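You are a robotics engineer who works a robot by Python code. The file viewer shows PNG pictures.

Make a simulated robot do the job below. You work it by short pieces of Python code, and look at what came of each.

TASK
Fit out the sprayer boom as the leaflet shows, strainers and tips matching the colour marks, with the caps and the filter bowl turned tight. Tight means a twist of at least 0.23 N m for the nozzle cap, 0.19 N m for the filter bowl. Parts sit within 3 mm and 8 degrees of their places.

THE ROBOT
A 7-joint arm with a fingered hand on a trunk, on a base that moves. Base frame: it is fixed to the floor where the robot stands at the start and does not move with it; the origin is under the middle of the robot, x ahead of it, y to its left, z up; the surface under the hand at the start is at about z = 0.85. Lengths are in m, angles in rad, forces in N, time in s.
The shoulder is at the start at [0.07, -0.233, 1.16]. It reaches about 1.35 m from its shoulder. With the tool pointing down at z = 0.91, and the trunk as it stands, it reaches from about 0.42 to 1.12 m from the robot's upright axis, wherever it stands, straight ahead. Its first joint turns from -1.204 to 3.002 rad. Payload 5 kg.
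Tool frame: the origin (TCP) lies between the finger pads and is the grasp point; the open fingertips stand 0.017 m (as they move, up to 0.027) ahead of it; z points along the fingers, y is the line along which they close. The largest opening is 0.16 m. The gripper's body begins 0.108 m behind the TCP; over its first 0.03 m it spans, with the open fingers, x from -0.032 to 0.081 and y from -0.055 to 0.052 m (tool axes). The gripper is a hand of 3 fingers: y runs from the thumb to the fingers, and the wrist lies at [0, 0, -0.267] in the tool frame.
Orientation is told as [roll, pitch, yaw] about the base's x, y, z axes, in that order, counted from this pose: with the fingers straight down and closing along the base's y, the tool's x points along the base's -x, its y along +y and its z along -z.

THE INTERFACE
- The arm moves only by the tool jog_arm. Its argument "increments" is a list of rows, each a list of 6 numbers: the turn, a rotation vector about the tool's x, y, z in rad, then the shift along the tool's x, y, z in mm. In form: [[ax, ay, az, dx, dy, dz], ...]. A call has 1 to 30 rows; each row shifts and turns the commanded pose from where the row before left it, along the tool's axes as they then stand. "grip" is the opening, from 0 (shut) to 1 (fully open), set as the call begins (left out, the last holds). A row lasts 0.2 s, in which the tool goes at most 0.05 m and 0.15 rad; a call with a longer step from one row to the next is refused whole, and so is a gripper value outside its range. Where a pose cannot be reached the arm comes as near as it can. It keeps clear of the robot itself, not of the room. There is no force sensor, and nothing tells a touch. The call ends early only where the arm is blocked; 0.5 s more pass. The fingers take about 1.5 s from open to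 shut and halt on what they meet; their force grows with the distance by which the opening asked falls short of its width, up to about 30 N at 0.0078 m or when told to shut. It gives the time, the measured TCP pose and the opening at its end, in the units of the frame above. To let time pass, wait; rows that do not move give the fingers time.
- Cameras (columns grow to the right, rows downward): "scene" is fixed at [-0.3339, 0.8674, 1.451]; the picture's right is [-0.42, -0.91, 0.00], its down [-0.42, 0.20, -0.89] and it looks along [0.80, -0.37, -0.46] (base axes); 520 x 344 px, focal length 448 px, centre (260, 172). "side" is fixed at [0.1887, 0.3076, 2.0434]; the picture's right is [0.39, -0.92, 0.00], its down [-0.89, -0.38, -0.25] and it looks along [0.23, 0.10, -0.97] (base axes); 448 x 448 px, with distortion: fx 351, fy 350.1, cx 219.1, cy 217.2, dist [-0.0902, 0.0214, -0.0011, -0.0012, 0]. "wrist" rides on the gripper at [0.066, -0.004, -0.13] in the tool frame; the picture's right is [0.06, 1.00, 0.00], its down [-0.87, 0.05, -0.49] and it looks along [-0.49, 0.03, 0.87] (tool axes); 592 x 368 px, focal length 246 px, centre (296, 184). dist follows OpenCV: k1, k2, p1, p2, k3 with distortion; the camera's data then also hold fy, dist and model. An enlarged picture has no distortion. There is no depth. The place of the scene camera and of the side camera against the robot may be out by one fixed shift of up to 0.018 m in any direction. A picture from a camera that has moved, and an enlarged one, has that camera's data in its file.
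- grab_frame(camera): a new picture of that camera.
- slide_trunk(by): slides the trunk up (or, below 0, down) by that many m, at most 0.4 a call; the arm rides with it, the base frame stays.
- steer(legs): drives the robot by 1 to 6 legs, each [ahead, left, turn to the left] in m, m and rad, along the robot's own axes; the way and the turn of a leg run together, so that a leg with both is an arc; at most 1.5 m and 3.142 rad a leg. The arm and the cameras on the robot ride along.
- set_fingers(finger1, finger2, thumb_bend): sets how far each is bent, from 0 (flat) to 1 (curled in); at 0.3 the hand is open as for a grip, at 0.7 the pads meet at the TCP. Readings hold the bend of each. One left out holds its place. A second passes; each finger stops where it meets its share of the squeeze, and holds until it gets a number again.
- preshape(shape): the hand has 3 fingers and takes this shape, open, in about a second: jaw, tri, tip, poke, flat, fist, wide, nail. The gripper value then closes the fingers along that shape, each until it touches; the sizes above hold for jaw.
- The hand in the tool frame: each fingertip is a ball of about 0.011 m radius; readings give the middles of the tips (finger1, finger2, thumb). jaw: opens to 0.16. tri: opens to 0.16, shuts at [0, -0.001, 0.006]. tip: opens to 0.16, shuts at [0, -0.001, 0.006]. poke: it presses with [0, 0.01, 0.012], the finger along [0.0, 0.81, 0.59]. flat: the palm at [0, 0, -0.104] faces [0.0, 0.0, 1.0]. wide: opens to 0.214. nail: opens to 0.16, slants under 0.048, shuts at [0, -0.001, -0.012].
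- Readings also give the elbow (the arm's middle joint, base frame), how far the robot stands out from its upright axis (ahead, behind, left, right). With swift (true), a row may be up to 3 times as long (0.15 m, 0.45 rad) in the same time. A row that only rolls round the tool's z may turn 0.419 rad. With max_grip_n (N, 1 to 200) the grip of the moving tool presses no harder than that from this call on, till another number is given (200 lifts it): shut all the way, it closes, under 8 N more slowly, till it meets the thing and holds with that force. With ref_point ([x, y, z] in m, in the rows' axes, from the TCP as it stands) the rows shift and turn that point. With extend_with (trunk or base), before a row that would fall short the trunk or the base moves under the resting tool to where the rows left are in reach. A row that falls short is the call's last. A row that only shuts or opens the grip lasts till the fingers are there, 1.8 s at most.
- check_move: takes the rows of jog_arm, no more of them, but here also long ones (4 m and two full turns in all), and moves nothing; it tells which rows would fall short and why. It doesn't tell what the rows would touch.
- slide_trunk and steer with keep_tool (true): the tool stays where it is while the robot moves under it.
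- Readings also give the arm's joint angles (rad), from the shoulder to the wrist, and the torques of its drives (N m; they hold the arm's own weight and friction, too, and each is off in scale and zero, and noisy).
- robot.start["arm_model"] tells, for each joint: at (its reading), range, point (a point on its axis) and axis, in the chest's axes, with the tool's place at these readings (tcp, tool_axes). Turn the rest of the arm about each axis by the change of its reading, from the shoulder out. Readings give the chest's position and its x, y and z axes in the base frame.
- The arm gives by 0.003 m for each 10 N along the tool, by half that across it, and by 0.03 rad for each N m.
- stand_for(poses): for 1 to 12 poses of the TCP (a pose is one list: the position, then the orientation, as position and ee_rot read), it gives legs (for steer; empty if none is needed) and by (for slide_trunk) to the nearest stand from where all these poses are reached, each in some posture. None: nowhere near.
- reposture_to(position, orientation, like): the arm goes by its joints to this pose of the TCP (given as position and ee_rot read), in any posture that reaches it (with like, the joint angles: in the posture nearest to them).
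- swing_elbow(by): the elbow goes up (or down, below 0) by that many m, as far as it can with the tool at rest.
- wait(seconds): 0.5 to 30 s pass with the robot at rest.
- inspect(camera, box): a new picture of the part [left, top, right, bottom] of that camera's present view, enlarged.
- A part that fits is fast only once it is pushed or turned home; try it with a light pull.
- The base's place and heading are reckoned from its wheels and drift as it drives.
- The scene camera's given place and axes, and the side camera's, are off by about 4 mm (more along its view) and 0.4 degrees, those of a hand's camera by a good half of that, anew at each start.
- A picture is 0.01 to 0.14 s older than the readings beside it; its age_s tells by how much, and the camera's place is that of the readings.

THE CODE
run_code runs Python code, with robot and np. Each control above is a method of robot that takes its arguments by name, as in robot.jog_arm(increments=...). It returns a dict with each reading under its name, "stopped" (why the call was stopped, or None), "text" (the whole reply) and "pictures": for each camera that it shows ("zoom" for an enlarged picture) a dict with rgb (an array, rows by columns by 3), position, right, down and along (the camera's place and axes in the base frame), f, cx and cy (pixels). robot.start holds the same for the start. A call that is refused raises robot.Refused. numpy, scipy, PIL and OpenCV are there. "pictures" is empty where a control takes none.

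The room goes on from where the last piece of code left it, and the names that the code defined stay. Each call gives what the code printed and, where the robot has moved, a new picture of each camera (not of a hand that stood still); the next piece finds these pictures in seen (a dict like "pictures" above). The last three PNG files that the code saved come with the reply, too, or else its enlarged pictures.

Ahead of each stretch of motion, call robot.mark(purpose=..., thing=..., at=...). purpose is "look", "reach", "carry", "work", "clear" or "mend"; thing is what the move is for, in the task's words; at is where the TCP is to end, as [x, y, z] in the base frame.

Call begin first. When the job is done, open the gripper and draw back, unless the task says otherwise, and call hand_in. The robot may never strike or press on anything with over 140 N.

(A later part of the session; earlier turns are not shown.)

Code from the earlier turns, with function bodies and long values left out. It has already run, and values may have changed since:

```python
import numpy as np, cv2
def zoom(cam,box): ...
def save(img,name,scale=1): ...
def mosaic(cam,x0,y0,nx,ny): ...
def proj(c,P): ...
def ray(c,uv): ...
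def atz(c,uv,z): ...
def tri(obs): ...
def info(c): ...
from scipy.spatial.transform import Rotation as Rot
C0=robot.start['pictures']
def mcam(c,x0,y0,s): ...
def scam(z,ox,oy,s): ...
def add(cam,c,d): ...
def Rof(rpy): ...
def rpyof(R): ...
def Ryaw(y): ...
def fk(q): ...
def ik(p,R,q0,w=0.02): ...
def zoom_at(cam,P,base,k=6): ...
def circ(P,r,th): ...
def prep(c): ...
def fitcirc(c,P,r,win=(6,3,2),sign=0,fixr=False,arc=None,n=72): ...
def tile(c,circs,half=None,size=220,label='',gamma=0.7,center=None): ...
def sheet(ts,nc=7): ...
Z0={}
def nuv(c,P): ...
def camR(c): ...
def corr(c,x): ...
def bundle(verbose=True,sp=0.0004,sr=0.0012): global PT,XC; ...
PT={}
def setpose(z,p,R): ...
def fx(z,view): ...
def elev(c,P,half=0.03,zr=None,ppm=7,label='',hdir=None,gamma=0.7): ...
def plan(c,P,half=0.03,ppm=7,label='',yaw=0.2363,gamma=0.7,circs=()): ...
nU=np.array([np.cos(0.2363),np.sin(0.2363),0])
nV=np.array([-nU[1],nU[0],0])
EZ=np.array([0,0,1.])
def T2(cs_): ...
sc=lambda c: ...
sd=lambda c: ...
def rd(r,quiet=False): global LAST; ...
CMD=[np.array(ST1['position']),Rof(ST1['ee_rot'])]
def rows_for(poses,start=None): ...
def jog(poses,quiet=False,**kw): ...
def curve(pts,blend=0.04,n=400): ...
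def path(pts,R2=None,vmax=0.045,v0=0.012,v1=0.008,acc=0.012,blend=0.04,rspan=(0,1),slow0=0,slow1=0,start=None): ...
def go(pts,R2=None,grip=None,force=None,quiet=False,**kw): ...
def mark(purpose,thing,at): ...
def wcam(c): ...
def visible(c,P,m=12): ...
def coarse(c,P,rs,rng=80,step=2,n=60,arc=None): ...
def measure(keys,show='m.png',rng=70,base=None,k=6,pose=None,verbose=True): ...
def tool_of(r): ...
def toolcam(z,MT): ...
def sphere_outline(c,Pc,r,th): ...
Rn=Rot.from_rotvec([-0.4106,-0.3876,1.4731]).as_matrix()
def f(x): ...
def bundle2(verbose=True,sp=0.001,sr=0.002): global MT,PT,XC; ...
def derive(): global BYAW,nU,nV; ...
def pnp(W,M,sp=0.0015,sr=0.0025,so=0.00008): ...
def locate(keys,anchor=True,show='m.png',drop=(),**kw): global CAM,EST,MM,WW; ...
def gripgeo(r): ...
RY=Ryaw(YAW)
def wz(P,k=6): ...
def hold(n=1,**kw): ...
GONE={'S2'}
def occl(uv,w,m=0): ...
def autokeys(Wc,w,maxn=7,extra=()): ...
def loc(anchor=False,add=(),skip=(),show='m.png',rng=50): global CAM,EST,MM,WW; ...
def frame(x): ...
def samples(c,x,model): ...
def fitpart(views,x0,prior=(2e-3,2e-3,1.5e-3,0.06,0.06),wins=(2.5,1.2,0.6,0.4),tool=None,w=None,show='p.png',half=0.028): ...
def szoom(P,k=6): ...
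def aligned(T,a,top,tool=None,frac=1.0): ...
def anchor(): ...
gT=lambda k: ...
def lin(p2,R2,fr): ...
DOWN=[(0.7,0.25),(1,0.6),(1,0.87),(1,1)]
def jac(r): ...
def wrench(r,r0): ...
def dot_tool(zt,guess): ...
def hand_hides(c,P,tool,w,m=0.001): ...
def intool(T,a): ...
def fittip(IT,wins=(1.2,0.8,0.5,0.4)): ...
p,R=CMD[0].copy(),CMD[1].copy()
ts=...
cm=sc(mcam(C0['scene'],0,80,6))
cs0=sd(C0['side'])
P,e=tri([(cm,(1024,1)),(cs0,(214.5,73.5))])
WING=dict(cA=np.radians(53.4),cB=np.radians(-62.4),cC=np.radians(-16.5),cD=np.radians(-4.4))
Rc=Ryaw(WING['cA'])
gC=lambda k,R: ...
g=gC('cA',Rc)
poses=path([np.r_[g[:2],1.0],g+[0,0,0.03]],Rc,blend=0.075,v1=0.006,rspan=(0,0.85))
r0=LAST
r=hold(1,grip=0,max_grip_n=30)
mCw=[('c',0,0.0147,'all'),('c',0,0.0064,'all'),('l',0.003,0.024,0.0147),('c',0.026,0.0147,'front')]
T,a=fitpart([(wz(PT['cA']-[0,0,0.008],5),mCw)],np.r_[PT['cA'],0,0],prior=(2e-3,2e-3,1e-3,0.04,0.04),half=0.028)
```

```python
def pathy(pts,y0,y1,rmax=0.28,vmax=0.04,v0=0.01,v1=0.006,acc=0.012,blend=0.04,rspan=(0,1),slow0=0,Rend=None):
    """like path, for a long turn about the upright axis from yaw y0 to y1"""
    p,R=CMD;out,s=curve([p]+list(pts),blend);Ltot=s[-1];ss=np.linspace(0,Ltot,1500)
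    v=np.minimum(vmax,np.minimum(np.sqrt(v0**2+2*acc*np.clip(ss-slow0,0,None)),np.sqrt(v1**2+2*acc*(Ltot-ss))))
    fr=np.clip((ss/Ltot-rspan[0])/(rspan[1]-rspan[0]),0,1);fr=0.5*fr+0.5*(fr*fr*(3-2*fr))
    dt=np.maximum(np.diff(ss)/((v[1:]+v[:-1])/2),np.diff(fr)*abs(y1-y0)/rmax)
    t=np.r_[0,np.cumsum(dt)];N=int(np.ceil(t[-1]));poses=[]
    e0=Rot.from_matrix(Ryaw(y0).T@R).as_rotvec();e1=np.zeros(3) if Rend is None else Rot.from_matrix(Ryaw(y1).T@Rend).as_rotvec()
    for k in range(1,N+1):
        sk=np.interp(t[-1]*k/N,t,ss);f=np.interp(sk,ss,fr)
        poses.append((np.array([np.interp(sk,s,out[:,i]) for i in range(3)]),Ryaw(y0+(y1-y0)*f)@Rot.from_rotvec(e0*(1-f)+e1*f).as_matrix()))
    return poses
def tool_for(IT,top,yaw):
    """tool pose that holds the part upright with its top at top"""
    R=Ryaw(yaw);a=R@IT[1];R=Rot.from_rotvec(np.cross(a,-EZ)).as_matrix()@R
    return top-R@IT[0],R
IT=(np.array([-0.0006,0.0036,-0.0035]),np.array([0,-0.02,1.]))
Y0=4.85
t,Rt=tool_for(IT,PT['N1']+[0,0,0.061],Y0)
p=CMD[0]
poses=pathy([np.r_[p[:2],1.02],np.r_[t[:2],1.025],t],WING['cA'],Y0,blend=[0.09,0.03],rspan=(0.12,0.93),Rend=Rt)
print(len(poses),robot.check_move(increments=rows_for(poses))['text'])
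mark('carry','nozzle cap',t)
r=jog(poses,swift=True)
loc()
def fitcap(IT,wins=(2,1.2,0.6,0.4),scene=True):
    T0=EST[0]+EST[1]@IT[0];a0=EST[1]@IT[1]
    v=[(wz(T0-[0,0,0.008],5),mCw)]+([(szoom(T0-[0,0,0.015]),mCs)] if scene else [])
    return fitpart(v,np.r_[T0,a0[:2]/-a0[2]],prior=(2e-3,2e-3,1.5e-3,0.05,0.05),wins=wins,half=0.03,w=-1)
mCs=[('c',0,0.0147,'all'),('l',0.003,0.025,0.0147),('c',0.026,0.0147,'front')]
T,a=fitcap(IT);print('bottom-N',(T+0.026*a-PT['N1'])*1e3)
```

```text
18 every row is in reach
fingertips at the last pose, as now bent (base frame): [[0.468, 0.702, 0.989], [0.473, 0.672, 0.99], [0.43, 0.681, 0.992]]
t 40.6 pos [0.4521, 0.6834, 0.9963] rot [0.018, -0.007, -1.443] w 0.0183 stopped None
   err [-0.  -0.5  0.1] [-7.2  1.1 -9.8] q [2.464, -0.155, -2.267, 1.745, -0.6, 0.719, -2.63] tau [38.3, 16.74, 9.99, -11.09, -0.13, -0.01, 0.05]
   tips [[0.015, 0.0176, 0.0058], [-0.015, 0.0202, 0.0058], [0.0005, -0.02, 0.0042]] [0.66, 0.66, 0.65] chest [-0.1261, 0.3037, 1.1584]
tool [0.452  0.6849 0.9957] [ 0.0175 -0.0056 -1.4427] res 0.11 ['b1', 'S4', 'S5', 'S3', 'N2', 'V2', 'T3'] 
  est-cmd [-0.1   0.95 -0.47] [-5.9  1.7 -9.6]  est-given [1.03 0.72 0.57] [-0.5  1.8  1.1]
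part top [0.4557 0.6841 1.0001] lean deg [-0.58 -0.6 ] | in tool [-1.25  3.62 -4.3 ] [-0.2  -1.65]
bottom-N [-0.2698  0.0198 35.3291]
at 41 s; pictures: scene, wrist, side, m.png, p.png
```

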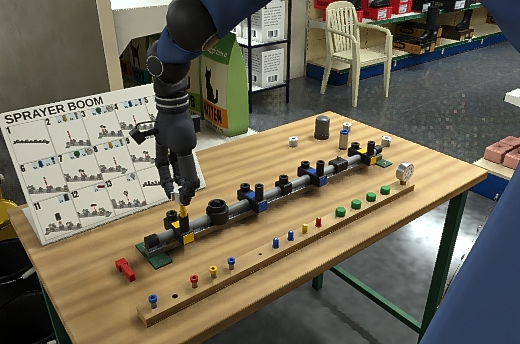

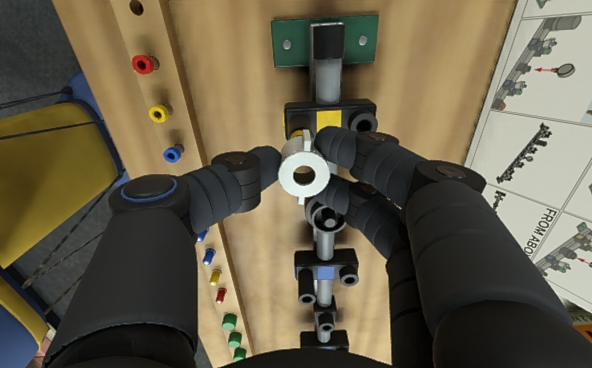

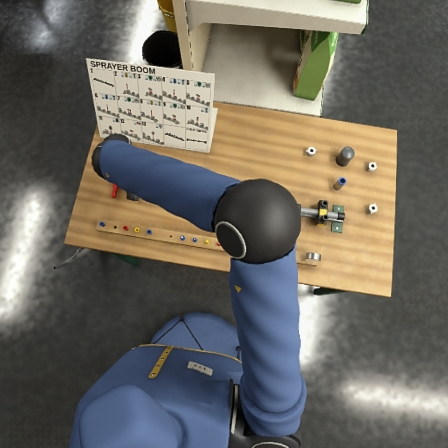

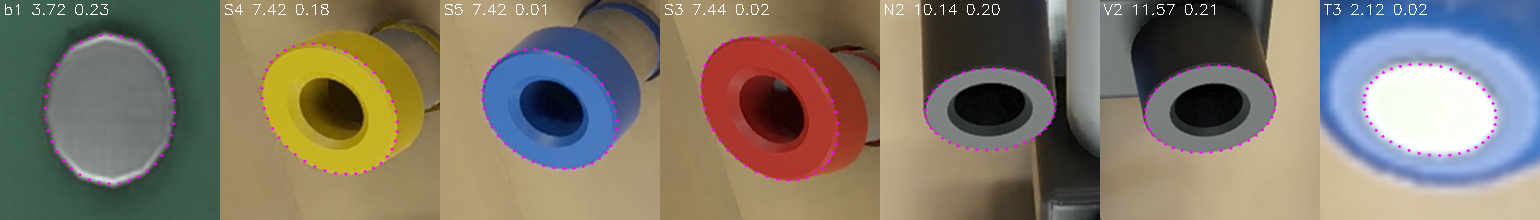

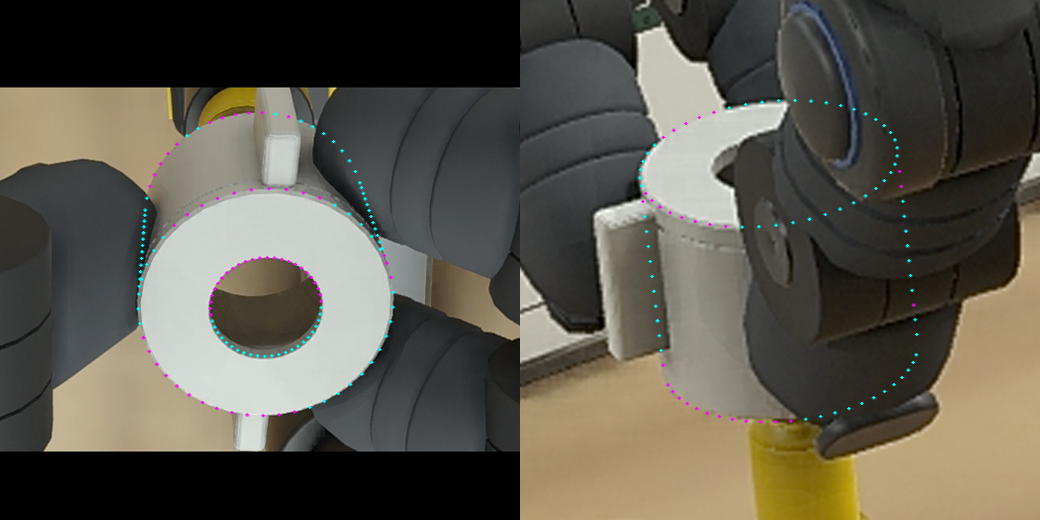

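```python
IT=intool(T,a);anchor();RF=LAST
p1,R1=aligned(T,a,PT['N1']+[0,0,0.0225],frac=0.6)
r=jog(lin(p1,R1,[(0.7,0.15),(1,0.38),(1,0.6),(1,0.76),(1,0.86),(1,0.94),(1,1)]))
print('F',wrench(r,RF))
loc();T,a=fitcap(IT);print('top-N',(T-PT['N1'])*1e3,'bottom-N',(T+0.026*a-PT['N1'])*1e3)
```

```text
t 42.4 pos [0.452, 0.685, 0.9586] rot [0.023, 0.002, -1.443] w 0.0183 stopped None
   err [-0.1  0.4  1.7] [ 1.9  1.6 -0.2] q [2.419, -0.164, -2.279, 1.763, -0.59, 0.654, -2.618] tau [39.97, 16.76, 10.67, -9.97, -0.06, -0.15, 0.05]
   tips [[0.015, 0.0176, 0.0058], [-0.015, 0.0202, 0.0058], [0.0005, -0.02, 0.0042]] [0.66, 0.66, 0.65] chest [-0.1259, 0.3038, 1.1584]
F [-0.3358  0.1502 -0.1337]
tool [0.4521 0.6852 0.9585] [ 0.0209  0.0013 -1.4431] res 0.13 ['b1', 'S4', 'S3', 'N2', 'V2', 'T4', 'T5'] 
  est-cmd [0.01 0.56 1.58] [ 0.9  3.6 -0.3]  est-given [0.01 0.59 0.14] [ 0.5  4.5 -0.7]
part top [0.4556 0.6843 0.9629] lean deg [0.04 0.46] | in tool [-1.3   3.46 -4.33] [ 0.38 -1.1 ]
top-N [-0.1232  0.4952 24.084 ] bottom-N [-0.1055  0.7045 -1.9151]
at 42 s; pictures: scene, wrist, side, m.png, p.png
```

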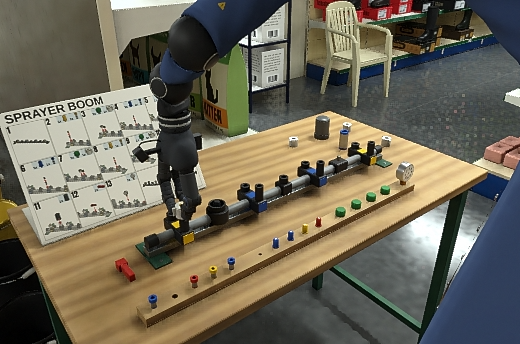

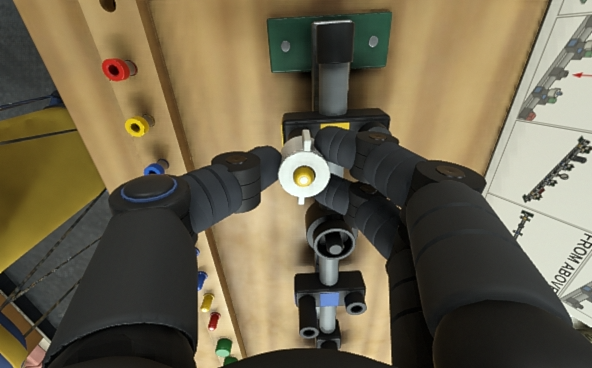

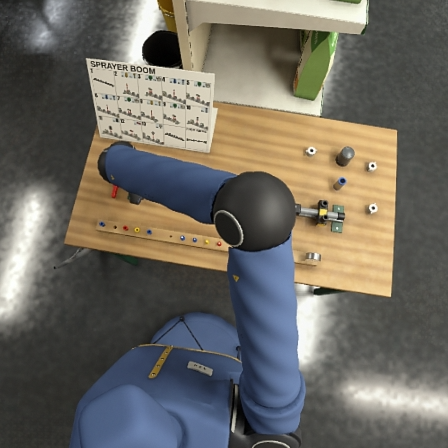

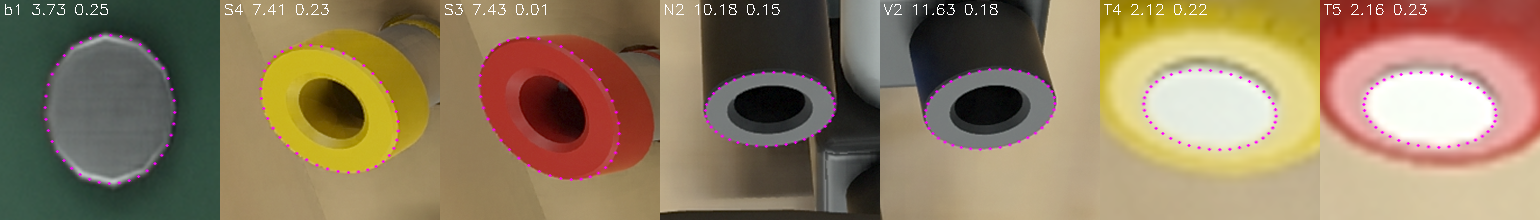

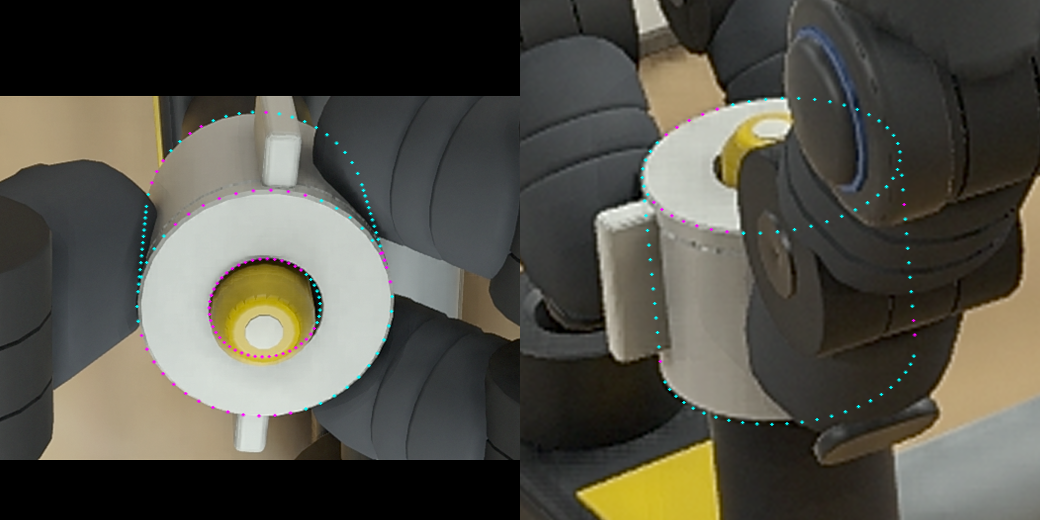

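```python
IT=intool(T,a);anchor();RF=LAST
p1=CMD[0]+(PT['N1']+[0,0,0.0145]-T)
r=jog(lin(p1,CMD[1],[(1,0.3),(1,0.6),(1,0.85),(1,1)]))
print('F',wrench(r,RF))
loc();T,a=fitcap(IT);print('top-N',(T-PT['N1'])*1e3,'bottom-N',(T+0.026*a-PT['N1'])*1e3)
```

```text
t 43.5 pos [0.4516, 0.6826, 0.9501] rot [0.025, 0.002, -1.443] w 0.0184 stopped None
   err [-0.6 -2.1  1.2] [ 1.3 -4.   0.1] q [2.409, -0.166, -2.283, 1.765, -0.588, 0.641, -2.616] tau [36.33, 13.73, 9.35, -8.26, -0.03, -0.15, 0.0]
   tips [[0.015, 0.0176, 0.0058], [-0.015, 0.0202, 0.0058], [0.0005, -0.02, 0.0042]] [0.66, 0.66, 0.65] chest [-0.1263, 0.3037, 1.1585]
F [-0.1697 -0.0178 -6.3029]
tool [0.4521 0.6846 0.9501] [ 0.0228  0.0016 -1.4425] res 0.09 ['b1', 'S4', 'S3', 'V2', 'T4', 'T5'] 
  est-cmd [-0.08 -0.07  1.26] [ 0.6 -1.9  0.6]  est-given [ 0.71  0.26 -0.01] [-0.2  2.8 -0.5]
part top [0.4557 0.6838 0.9548] lean deg [ 0.37 -0.37] | in tool [-1.23  3.55 -4.57] [-0.5  -0.99]
top-N [-0.0049  0.0083 16.0154] bottom-N [ 0.1616 -0.1579 -9.9836]
at 44 s; pictures: scene, wrist, side, m.png, p.png
```

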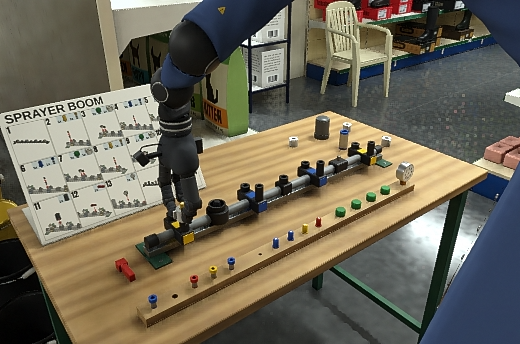

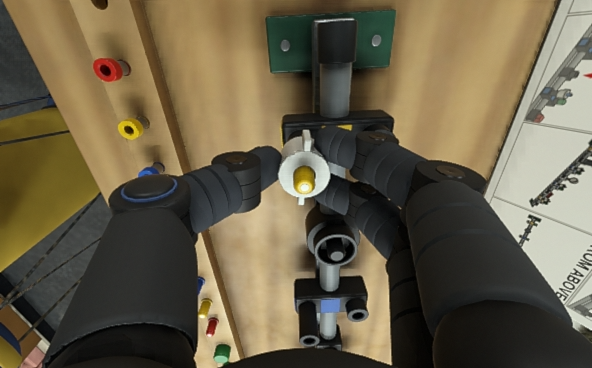

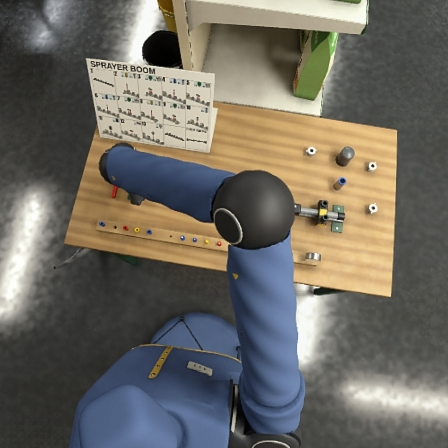

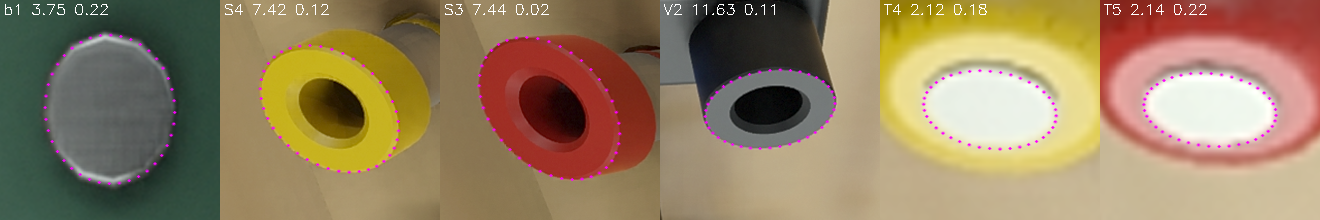

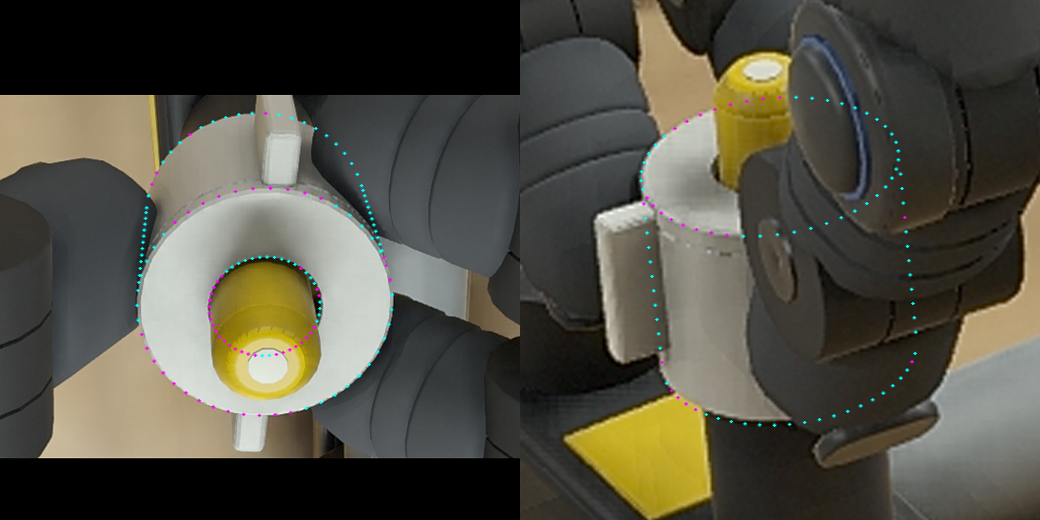

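```python
dx=np.array([0.0006,0,0])
MT=(MT[0]+dx,MT[1]);XC['mount']=XC['mount']+np.r_[Rn.T@dx,0,0,0]
IT=(IT[0]+dx,IT[1]);CMD[0]=CMD[0]-CMD[1]@dx
def screw(ang,IT,pitch=0.0025,rate=0.25,ramp=True,quiet=True,**kw):
    p,R=CMD[0].copy(),CMD[1].copy();c=p+R@IT[0]
    n=max(1,int(np.ceil(abs(ang)/rate-1e-6)))
    st=np.ones(n)
    if ramp and n>=4: st=np.r_[0.5,np.ones(n-1),0.5]
    th=np.cumsum(st)/st.sum()*ang;poses=[]
    for t_ in th:
        Q=Rot.from_rotvec([0,0,-t_]).as_matrix();poses.append((c+Q@(p-c)-[0,0,pitch*t_/2/np.pi],Q@R))
    if np.max(st)/st.sum()*abs(ang)>0.149: kw['swift']=True
    r=jog(poses,quiet,**kw)
    print('turn %.2f'%ang,'t',r['time_s'],'j7',r['joint angles'][6],'tau7',r['joint torques'][6],'F',wrench(r,RF).round(1),'w',r['width'],'yaw err',round(Rot.from_matrix(Rof(r['ee_rot'])@CMD[1].T).as_rotvec()[2],3),r['stopped'])
    return r
mark('work','nozzle cap',CMD[0]-[0,0,0.002])
r=screw(2.45,IT)
loc();T,a=fitcap(IT);print('top-N',(T-PT['N1'])*1e3,'bottom-N',(T+0.026*a-PT['N1'])*1e3)
```

```text
turn 2.45 t 46.2 j7 -0.435 tau7 1.03 F [16.1 -4.5  8.9] w 0.0176 yaw err 0.026 None
tool [0.4625 0.6819 0.9466] [0.0158 0.0093 2.4145] res 0.14 ['V1', 'S3', 'S1', 'T2'] 
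  est-cmd [ 3.95 -3.86 -1.28] [-1.7 -9.3 24.5]  est-given [0.49 1.05 0.93] [ 2.8 -0.6 -0.8]
part top [0.4593 0.6828 0.9509] lean deg [1.28 0.95] | in tool [-2.91  1.51 -4.26] [-0.2  -2.47]
top-N [ 3.6001 -0.9985 12.0978] bottom-N [  4.1826  -0.5684 -13.8921]
at 46 s; pictures: scene, wrist, side, m.png, p.png
```

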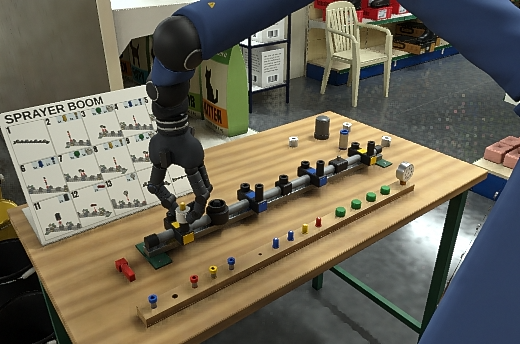

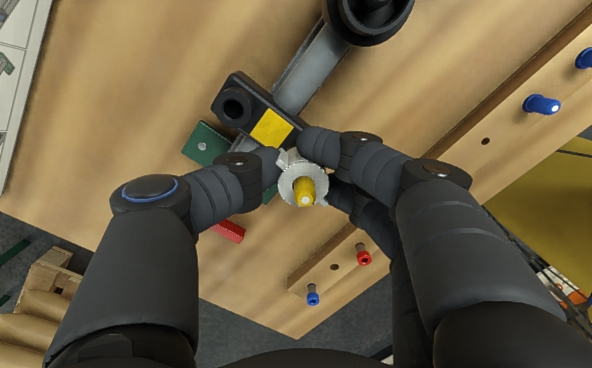

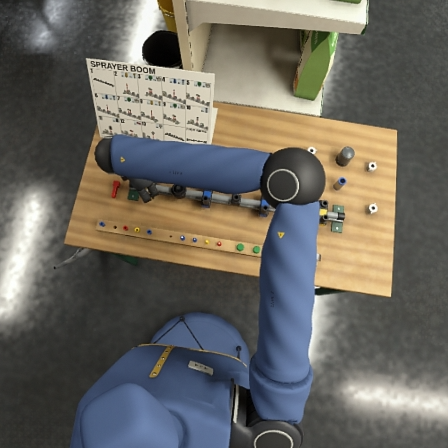

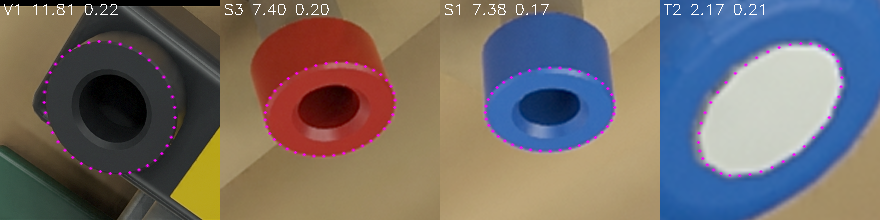

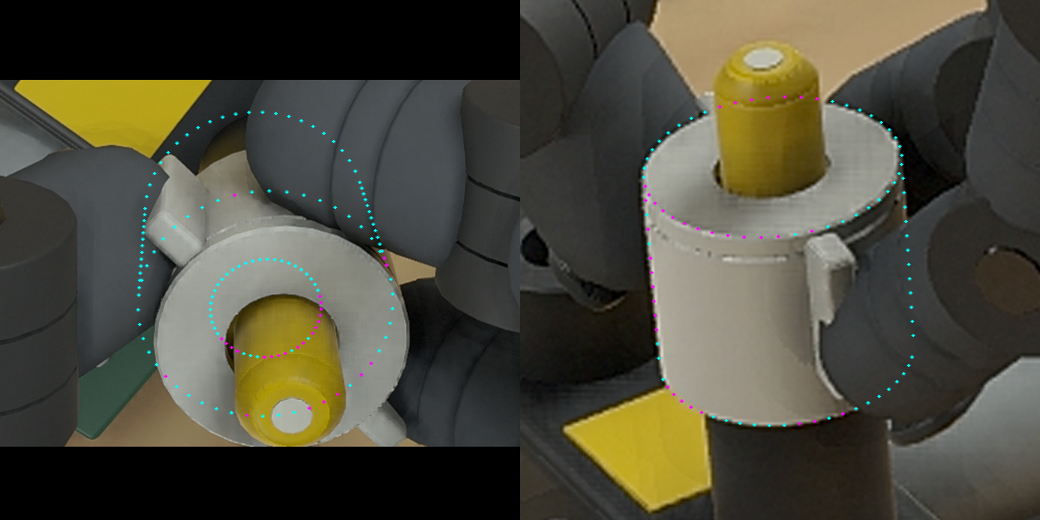

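```python
mark('clear','nozzle cap',CMD[0]+[0,0,0.04])
p,R=CMD[0].copy(),CMD[1].copy()
r=jog([(p,R),(p,R),(p+[0,0,0.003],R),(p+[0,0,0.018],R),(p+[0,0,0.042],R)],grip=0.28)
HELD=False
loc()
T0=PT['N1']+[0,0,0.0135]
mCo=[('c',0,0.0147,'all'),('l',0.003,0.025,0.0147),('c',0.026,0.0147,'front')]
T,a=fitpart([(wz(T0-[0,0,0.005],6),mCo),(szoom(T0),mCo)],np.r_[T0,0,0],prior=(2e-3,2e-3,2e-3,0.05,0.05),wins=(2,1,0.5,0.4),half=0.03)
print((T-PT['N1'])*1e3)
save(np.hstack([plan(wz(T0),T,yaw=0),plan(szoom(T0),T,yaw=0)]),'a.png')
```

```text
t 49.0 pos [0.4586, 0.6844, 0.9886] rot [0.015, 0.007, 2.398] w 0.0461 stopped None
   err [ 0.1 -1.4 -1.3] [ 0.4 -8.2  7.9] q [2.185, -0.031, -1.941, 1.662, -1.143, 0.581, -0.438] tau [44.22, 9.88, 16.72, -7.89, -0.18, -0.08, 0.04]
   tips [[0.0149, 0.0333, 0.0064], [-0.015, 0.0325, 0.0059], [-0.0001, -0.0337, 0.0039]] [0.59, 0.59, 0.58] chest [-0.1264, 0.3021, 1.1589]
tool [0.4588 0.6853 0.9895] [0.013  0.0086 2.3979] res 0.12 ['V1', 'b1', 'S3', 'S1', 'T2', 'T3'] 
  est-cmd [ 0.25 -0.48 -0.37] [  0.8 -10.7   7.9]  est-given [-0.04 -0.44  0.63] [ 3.5 -1.   0.4]
part top [0.4556 0.6836 0.9532] lean deg [-0.01  0.23] | in tool [-1.49  2.95 36.4 ] [-0.66 -0.9 ]
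[-0.1226 -0.2267 14.3891]
at 49 s; pictures: scene, wrist, side, m.png, p.png, a.png
```

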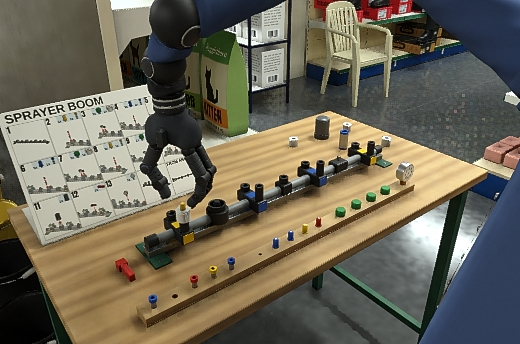

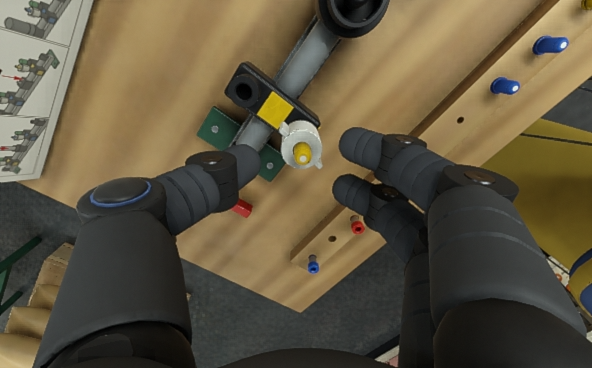

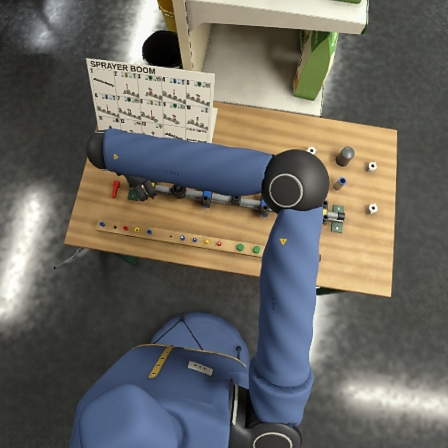

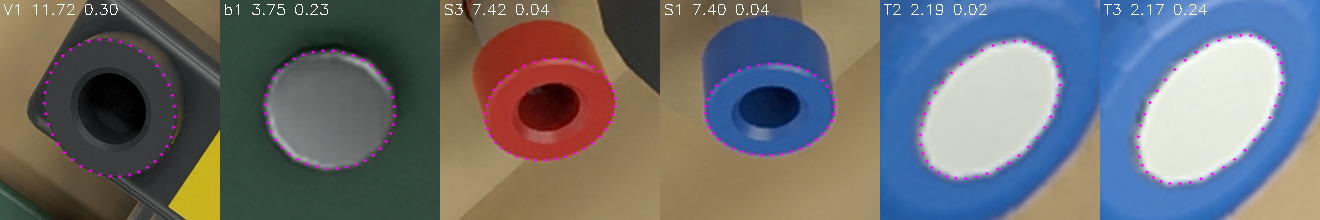

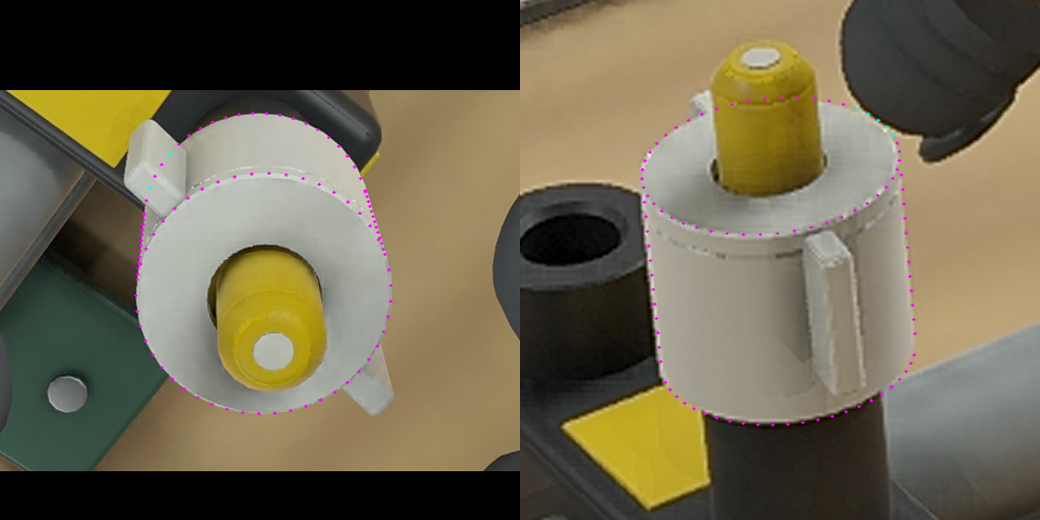

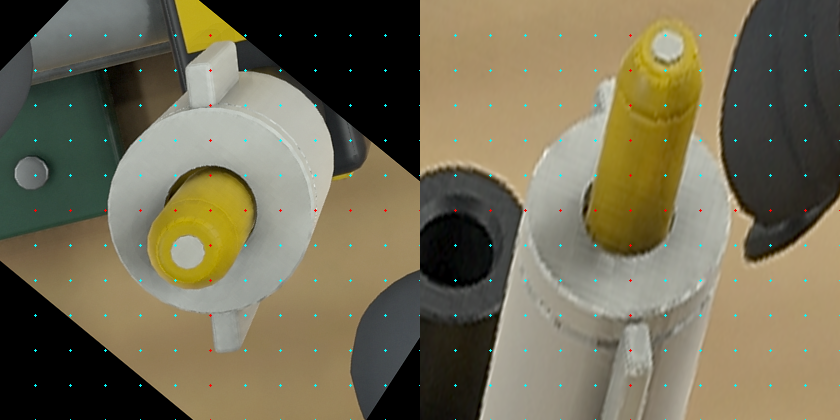

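```python
PT['C1']=T
def toolplane(c,x,yr=(-0.07,0.07),zr=(-0.03,0.035),ppm=8):
    ys=np.arange(yr[0]*1e3,yr[1]*1e3,1/ppm)/1e3;zs=np.arange(zr[0]*1e3,zr[1]*1e3,1/ppm)/1e3
    G=np.stack(np.broadcast_arrays(x,ys[None,:],zs[:,None]),-1)@EST[1].T+EST[0]
    uv=(proj(c,G)-0.5).astype(np.float32)
    im=cv2.remap((255*(c['rgb']/255.)**0.55).astype(np.uint8),uv[...,0],uv[...,1],cv2.INTER_CUBIC)
    for z in range(int(zr[0]*1e3),int(zr[1]*1e3),5):
        for y in range(int(yr[0]*1e3),int(yr[1]*1e3),5): cv2.circle(im,(int((y-yr[0]*1e3)*ppm),int((z-zr[0]*1e3)*ppm)),1,(255,0,0) if y==0 or z==0 else (0,255,255),-1)
        cv2.putText(im,str(z),(0,int((z-zr[0]*1e3)*ppm)+4),0,0.4,(255,255,255),1)
    return im
zs=szoom(EST[0])
print(EST[1].T@ray(zs,proj(zs,EST[0])))
save(np.vstack([toolplane(zs,-0.006),toolplane(zs,-0.021)]),'a.png')
```

```text
[ 0.7458 -0.4394  0.5008]
at 49 s; pictures: a.png
```

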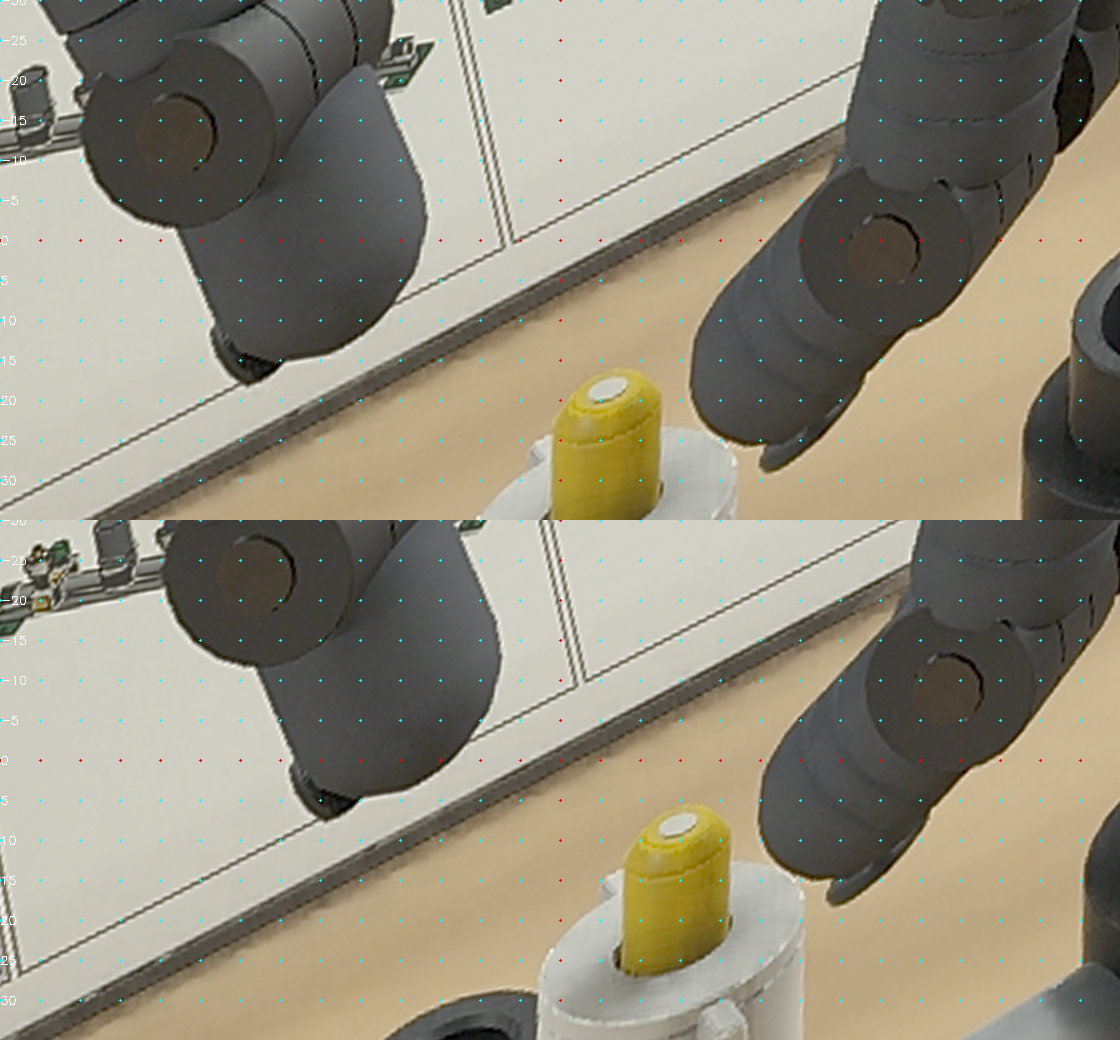

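```python
anchor()
def Rtilt(yaw,tx): return Ryaw(yaw)@Rot.from_rotvec([tx,0,0]).as_matrix()
RK=Rtilt(BYAW+np.pi/2,-np.radians(2.5));print('thumb dz',(RK@[0,-0.02,0])[2])
RACKZ=PT['T2'][2]-0.021
def gK(k):
    g=PT[k]-RK@[0,0.003,0.003];g[2]=RACKZ+0.0197;return g
g=gK('K1');mark('reach','green check valve',g)
p=CMD[0]
r=go([p+(g-p)*[0.3,0.3,0]+[0,0,0.012],g+[0,0,0.07],g+[0,0,0.022]],RK,grip=0.2,blend=[0.06,0.05],v1=0.006,rspan=(0,0.85))
loc()
mK=[('c',0,0.0102,'all'),('l',0.003,0.016,0.012),('c',0.0165,0.012,'front'),('c',0.0026,0.012,'back')]
T,a=fitpart([(wz(PT['K1']-[0,0,0.006]),mK),(sc(Z0['scene','K1']),mK)],np.r_[PT['K1'],0,0],prior=(1e-3,1e-3,1e-3,0.01,0.01),wins=(1,0.5,0.4),half=0.022,w=0.3)
print((T-PT['K1'])*1e3,RACKZ)
```

```text
thumb dz -0.00087238774730672
t 51.8 pos [0.4065, 0.3243, 0.9091] rot [0.045, -0.002, 1.799] w 0.0309 stopped None
   err [-3.3  0.6 -1.6] [ 1.6  1.8 -8. ] q [2.159, 0.595, -1.998, 2.358, -1.169, 0.328, 0.178] tau [36.24, -6.8, 15.56, -2.74, -0.15, 0.06, 0.03]
   tips [[0.015, 0.0257, 0.0059], [-0.0153, 0.0268, 0.0067], [0.0003, -0.0273, 0.0055]] [0.62, 0.62, 0.62] chest [-0.1259, 0.2996, 1.1594]
tool [0.4081 0.3246 0.9103] [ 0.0493 -0.0018  1.8007] res 0.04 ['T5', 'T4', 'T3', 'T2'] 
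  est-cmd [-1.7   0.85 -0.36] [ 0.5  5.9 -6.4]  est-given [1.45 0.62 1.67] [ 1.6 -0.1 -0.8]
part top [0.4067 0.3227 0.8856] lean deg [ 0.68 -0.53] | in tool [ 1.56  0.53 24.76] [ 0.78 -3.37]
[-0.0178 -0.2935  0.2087] 0.8690048854882234
at 52 s; pictures: scene, wrist, side, m.png, p.png
```

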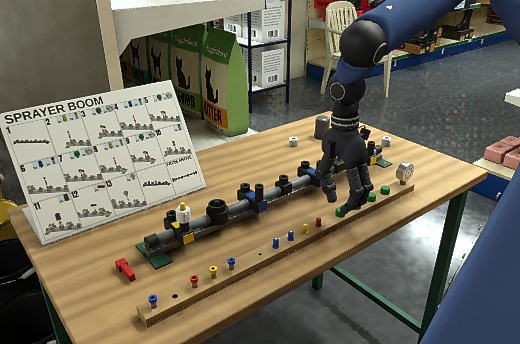

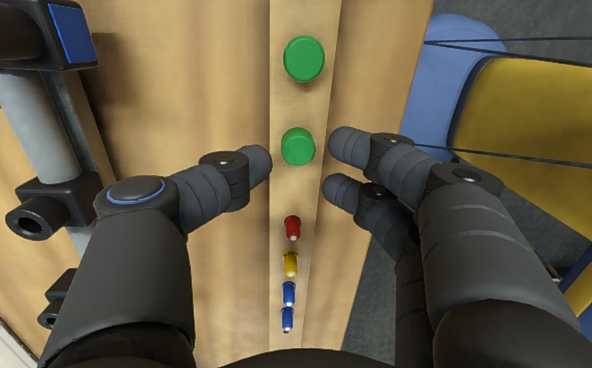

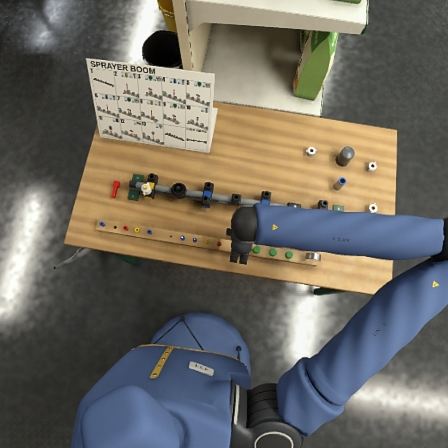

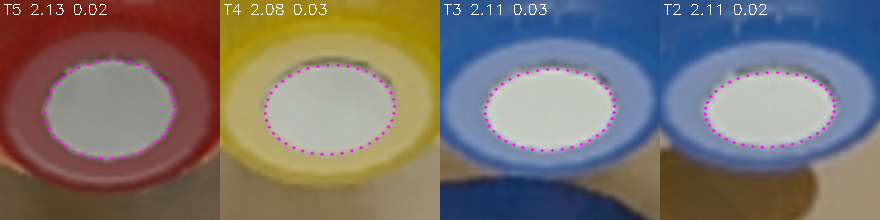

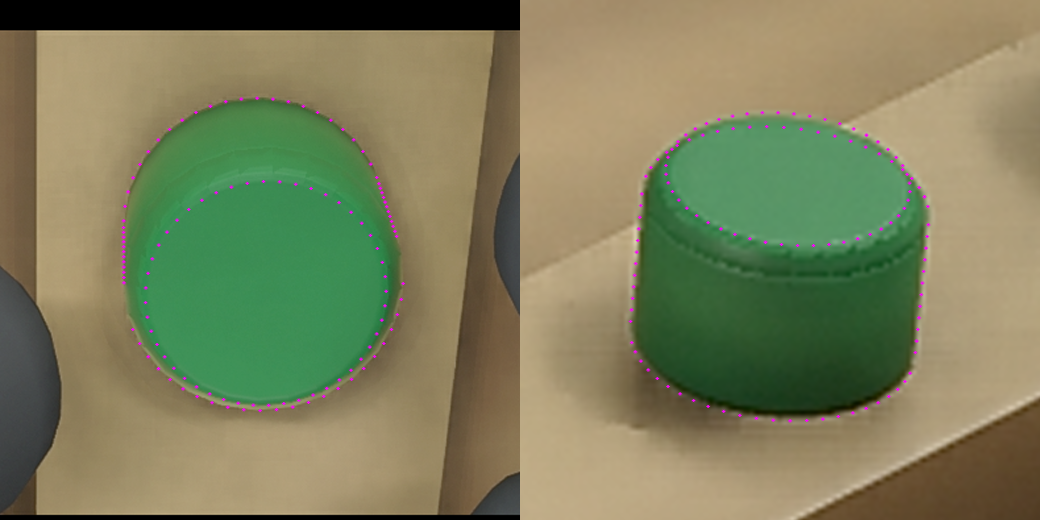

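```python
mK=[('c',0,0.0102,'all'),('l',0.003,0.0155,0.0118),('c',0.0161,0.0118,'front'),('c',0.0024,0.0118,'back')]
PT['K1'][:2]=T[:2]+[0.0001,-0.0001]
g=gK('K1');anchor()
r=jog(lin(g,RK,DOWN))
loc();print('part in tool',EST[1].T@(PT['K1']-EST[0])*1e3,'z over rack',(EST[0][2]-RACKZ)*1e3)
r0=LAST
r=hold(1,grip=0,max_grip_n=15);HELD=True
print('F',wrench(r,r0))
loc()
T,a=fitpart([(wz(PT['K1']-[0,0,0.006]),mK)],np.r_[PT['K1'],0,0],prior=(2e-3,2e-3,1e-3,0.05,0.05),wins=(1.5,0.8,0.4),half=0.022,w=-1)
print((T-PT['K1'])*1e3)
```

```text
t 52.9 pos [0.4069, 0.3214, 0.8891] rot [0.042, 0.002, 1.808] w 0.0309 stopped None
   err [-2.9 -1.9  0.4] [-1.6 -2.1  1. ] q [2.124, 0.592, -2.012, 2.36, -1.169, 0.278, 0.169] tau [38.2, -6.42, 16.54, -2.23, -0.02, 0.02, 0.03]
   tips [[0.015, 0.0257, 0.0059], [-0.0153, 0.0268, 0.0067], [0.0003, -0.0273, 0.0055]] [0.62, 0.62, 0.62] chest [-0.1258, 0.2996, 1.1594]
tool [0.4097 0.3227 0.8881] [0.0431 0.0005 1.809 ] res 0.03 ['T5', 'T4', 'T3'] 
  est-cmd [-0.19 -0.65 -0.62] [-0.3 -0.7  2. ]  est-given [ 0.92  0.15 -0.05] [ 0.4 -0.2  1. ]
part in tool [-0.5897  2.6749  2.7727] z over rack 19.079170983218763
t 54.2 pos [0.407, 0.3215, 0.8892] rot [0.042, 0.002, 1.808] w 0.0133 stopped None
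   err [-2.8 -1.8  0.5] [-1.6 -2.1  1. ] q [2.126, 0.592, -2.012, 2.36, -1.168, 0.278, 0.169] tau [37.22, -7.15, 16.4, -2.13, -0.03, 0.11, 0.05]
   tips [[0.016, 0.0154, 0.006], [-0.0141, 0.0176, 0.0066], [0.0004, -0.0179, 0.0051]] [0.68, 0.66, 0.67] chest [-0.1258, 0.2996, 1.1593]
F [-0.0149 -0.2883 -0.7747]
tool [0.4098 0.3226 0.8883] [0.0429 0.0003 1.809 ] res 0.03 ['T5', 'T4', 'T3'] 
  est-cmd [-0.09 -0.69 -0.44] [-0.2 -0.7  1.9]  est-given [ 0.9  -0.    0.04] [ 0.5 -0.2  1. ]
part top [0.406  0.3218 0.8874] lean deg [0.88 0.53] | in tool [-0.11  3.79  1.04] [-0.33 -3.44]
[-0.791  -0.761   1.9589]
at 54 s; pictures: scene, wrist, side, m.png, p.png
```

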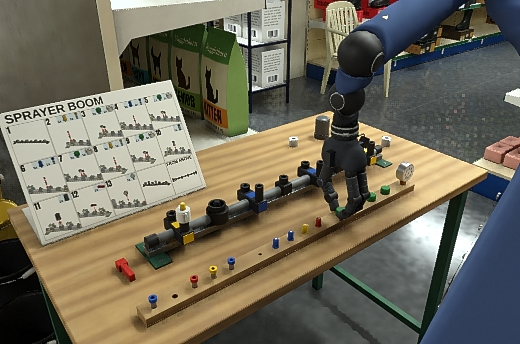

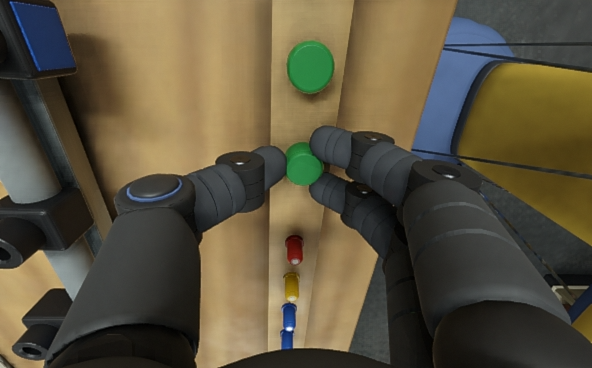

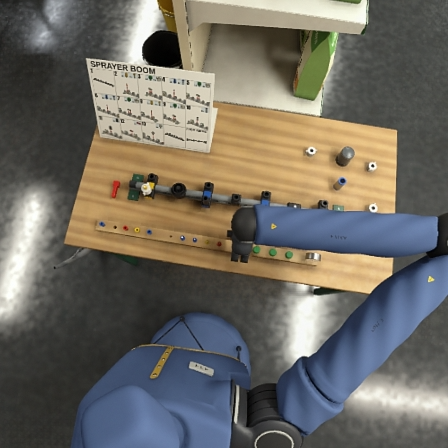

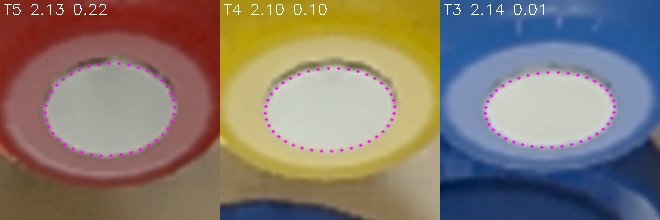

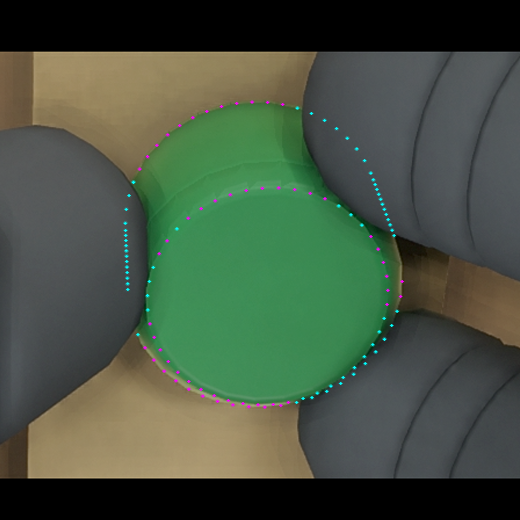

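```python
IT=(np.array([-0.0002,0.0036,0.0018]),intool(T,a)[1]);anchor()
YV=BYAW+np.pi
t,Rt=tool_for(IT,PT['V1']+[0,0,0.035],YV)
p=CMD[0]
poses=pathy([np.r_[p[:2],0.995],np.r_[(t-nV*0.12)[:2],0.995],np.r_[t[:2],0.99],t],BYAW+np.pi/2,YV,rmax=0.14,v0=0.005,slow0=0.008,blend=[0.075,0.06,0.03],rspan=(0.12,0.8),Rend=Rt,vmax=0.045)
print(len(poses),robot.check_move(increments=rows_for(poses))['text'])
mark('carry','green check valve',t)
r=jog(poses)
loc()
def fitK(IT,wins=(2,1.2,0.6,0.4),stem=True):
    T0=EST[0]+EST[1]@IT[0];a0=EST[1]@IT[1]
    v=[(wz(T0-[0,0,0.006]),mK),(szoom(T0-[0,0,0.015]),mK+(mKs if stem else []))]
    return fitpart(v,np.r_[T0,a0[:2]/-a0[2]],prior=(2e-3,2e-3,1.5e-3,0.05,0.05),wins=wins,half=0.026,w=-1)
T,a=fitK(IT,stem=False);print('bottom-V',(T+0.0161*a-PT['V1'])*1e3)
save(elev(szoom(T),PT['V1'],half=0.03,zr=(0.905,0.96),ppm=12),'b.png')
```

```text
20 every row is in reach
fingertips at the last pose, as now bent (base frame): [[0.526, 0.688, 0.947], [0.498, 0.679, 0.946], [0.504, 0.718, 0.946]]
t 58.9 pos [0.5093, 0.6982, 0.9534] rot [0.061, 0.011, -2.905] w 0.0125 stopped None
   err [-0.1 -2.3  2. ] [ 0.2 -5.4  0.2] q [2.176, -0.108, -2.068, 1.545, -1.093, 0.606, -1.485] tau [45.8, 12.0, 15.63, -8.09, -0.26, -0.16, 0.07]
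   tips [[0.015, 0.0143, 0.0058], [-0.0155, 0.0191, 0.0058], [-0.0002, -0.0176, 0.0046]] [0.68, 0.66, 0.67] chest [-0.1262, 0.3035, 1.1591]
tool [0.5087 0.7    0.9524] [ 0.06    0.0078 -2.9035] res 0.09 ['S4', 'S5', 'S3', 'V2', 'N2'] 
  est-cmd [-0.63 -0.49  0.97] [ 0.5 -2.   1.7]  est-given [0.59 0.7  0.35] [1.6 2.9 0.1]
part top [0.5089 0.6958 0.9503] lean deg [ 1.67 -0.37] | in tool [-0.83  4.01  2.29] [ 1.09 -2.68]
bottom-V [-0.654  -1.165  19.4028]
at 59 s; pictures: scene, wrist, side, m.png, p.png, b.png
```

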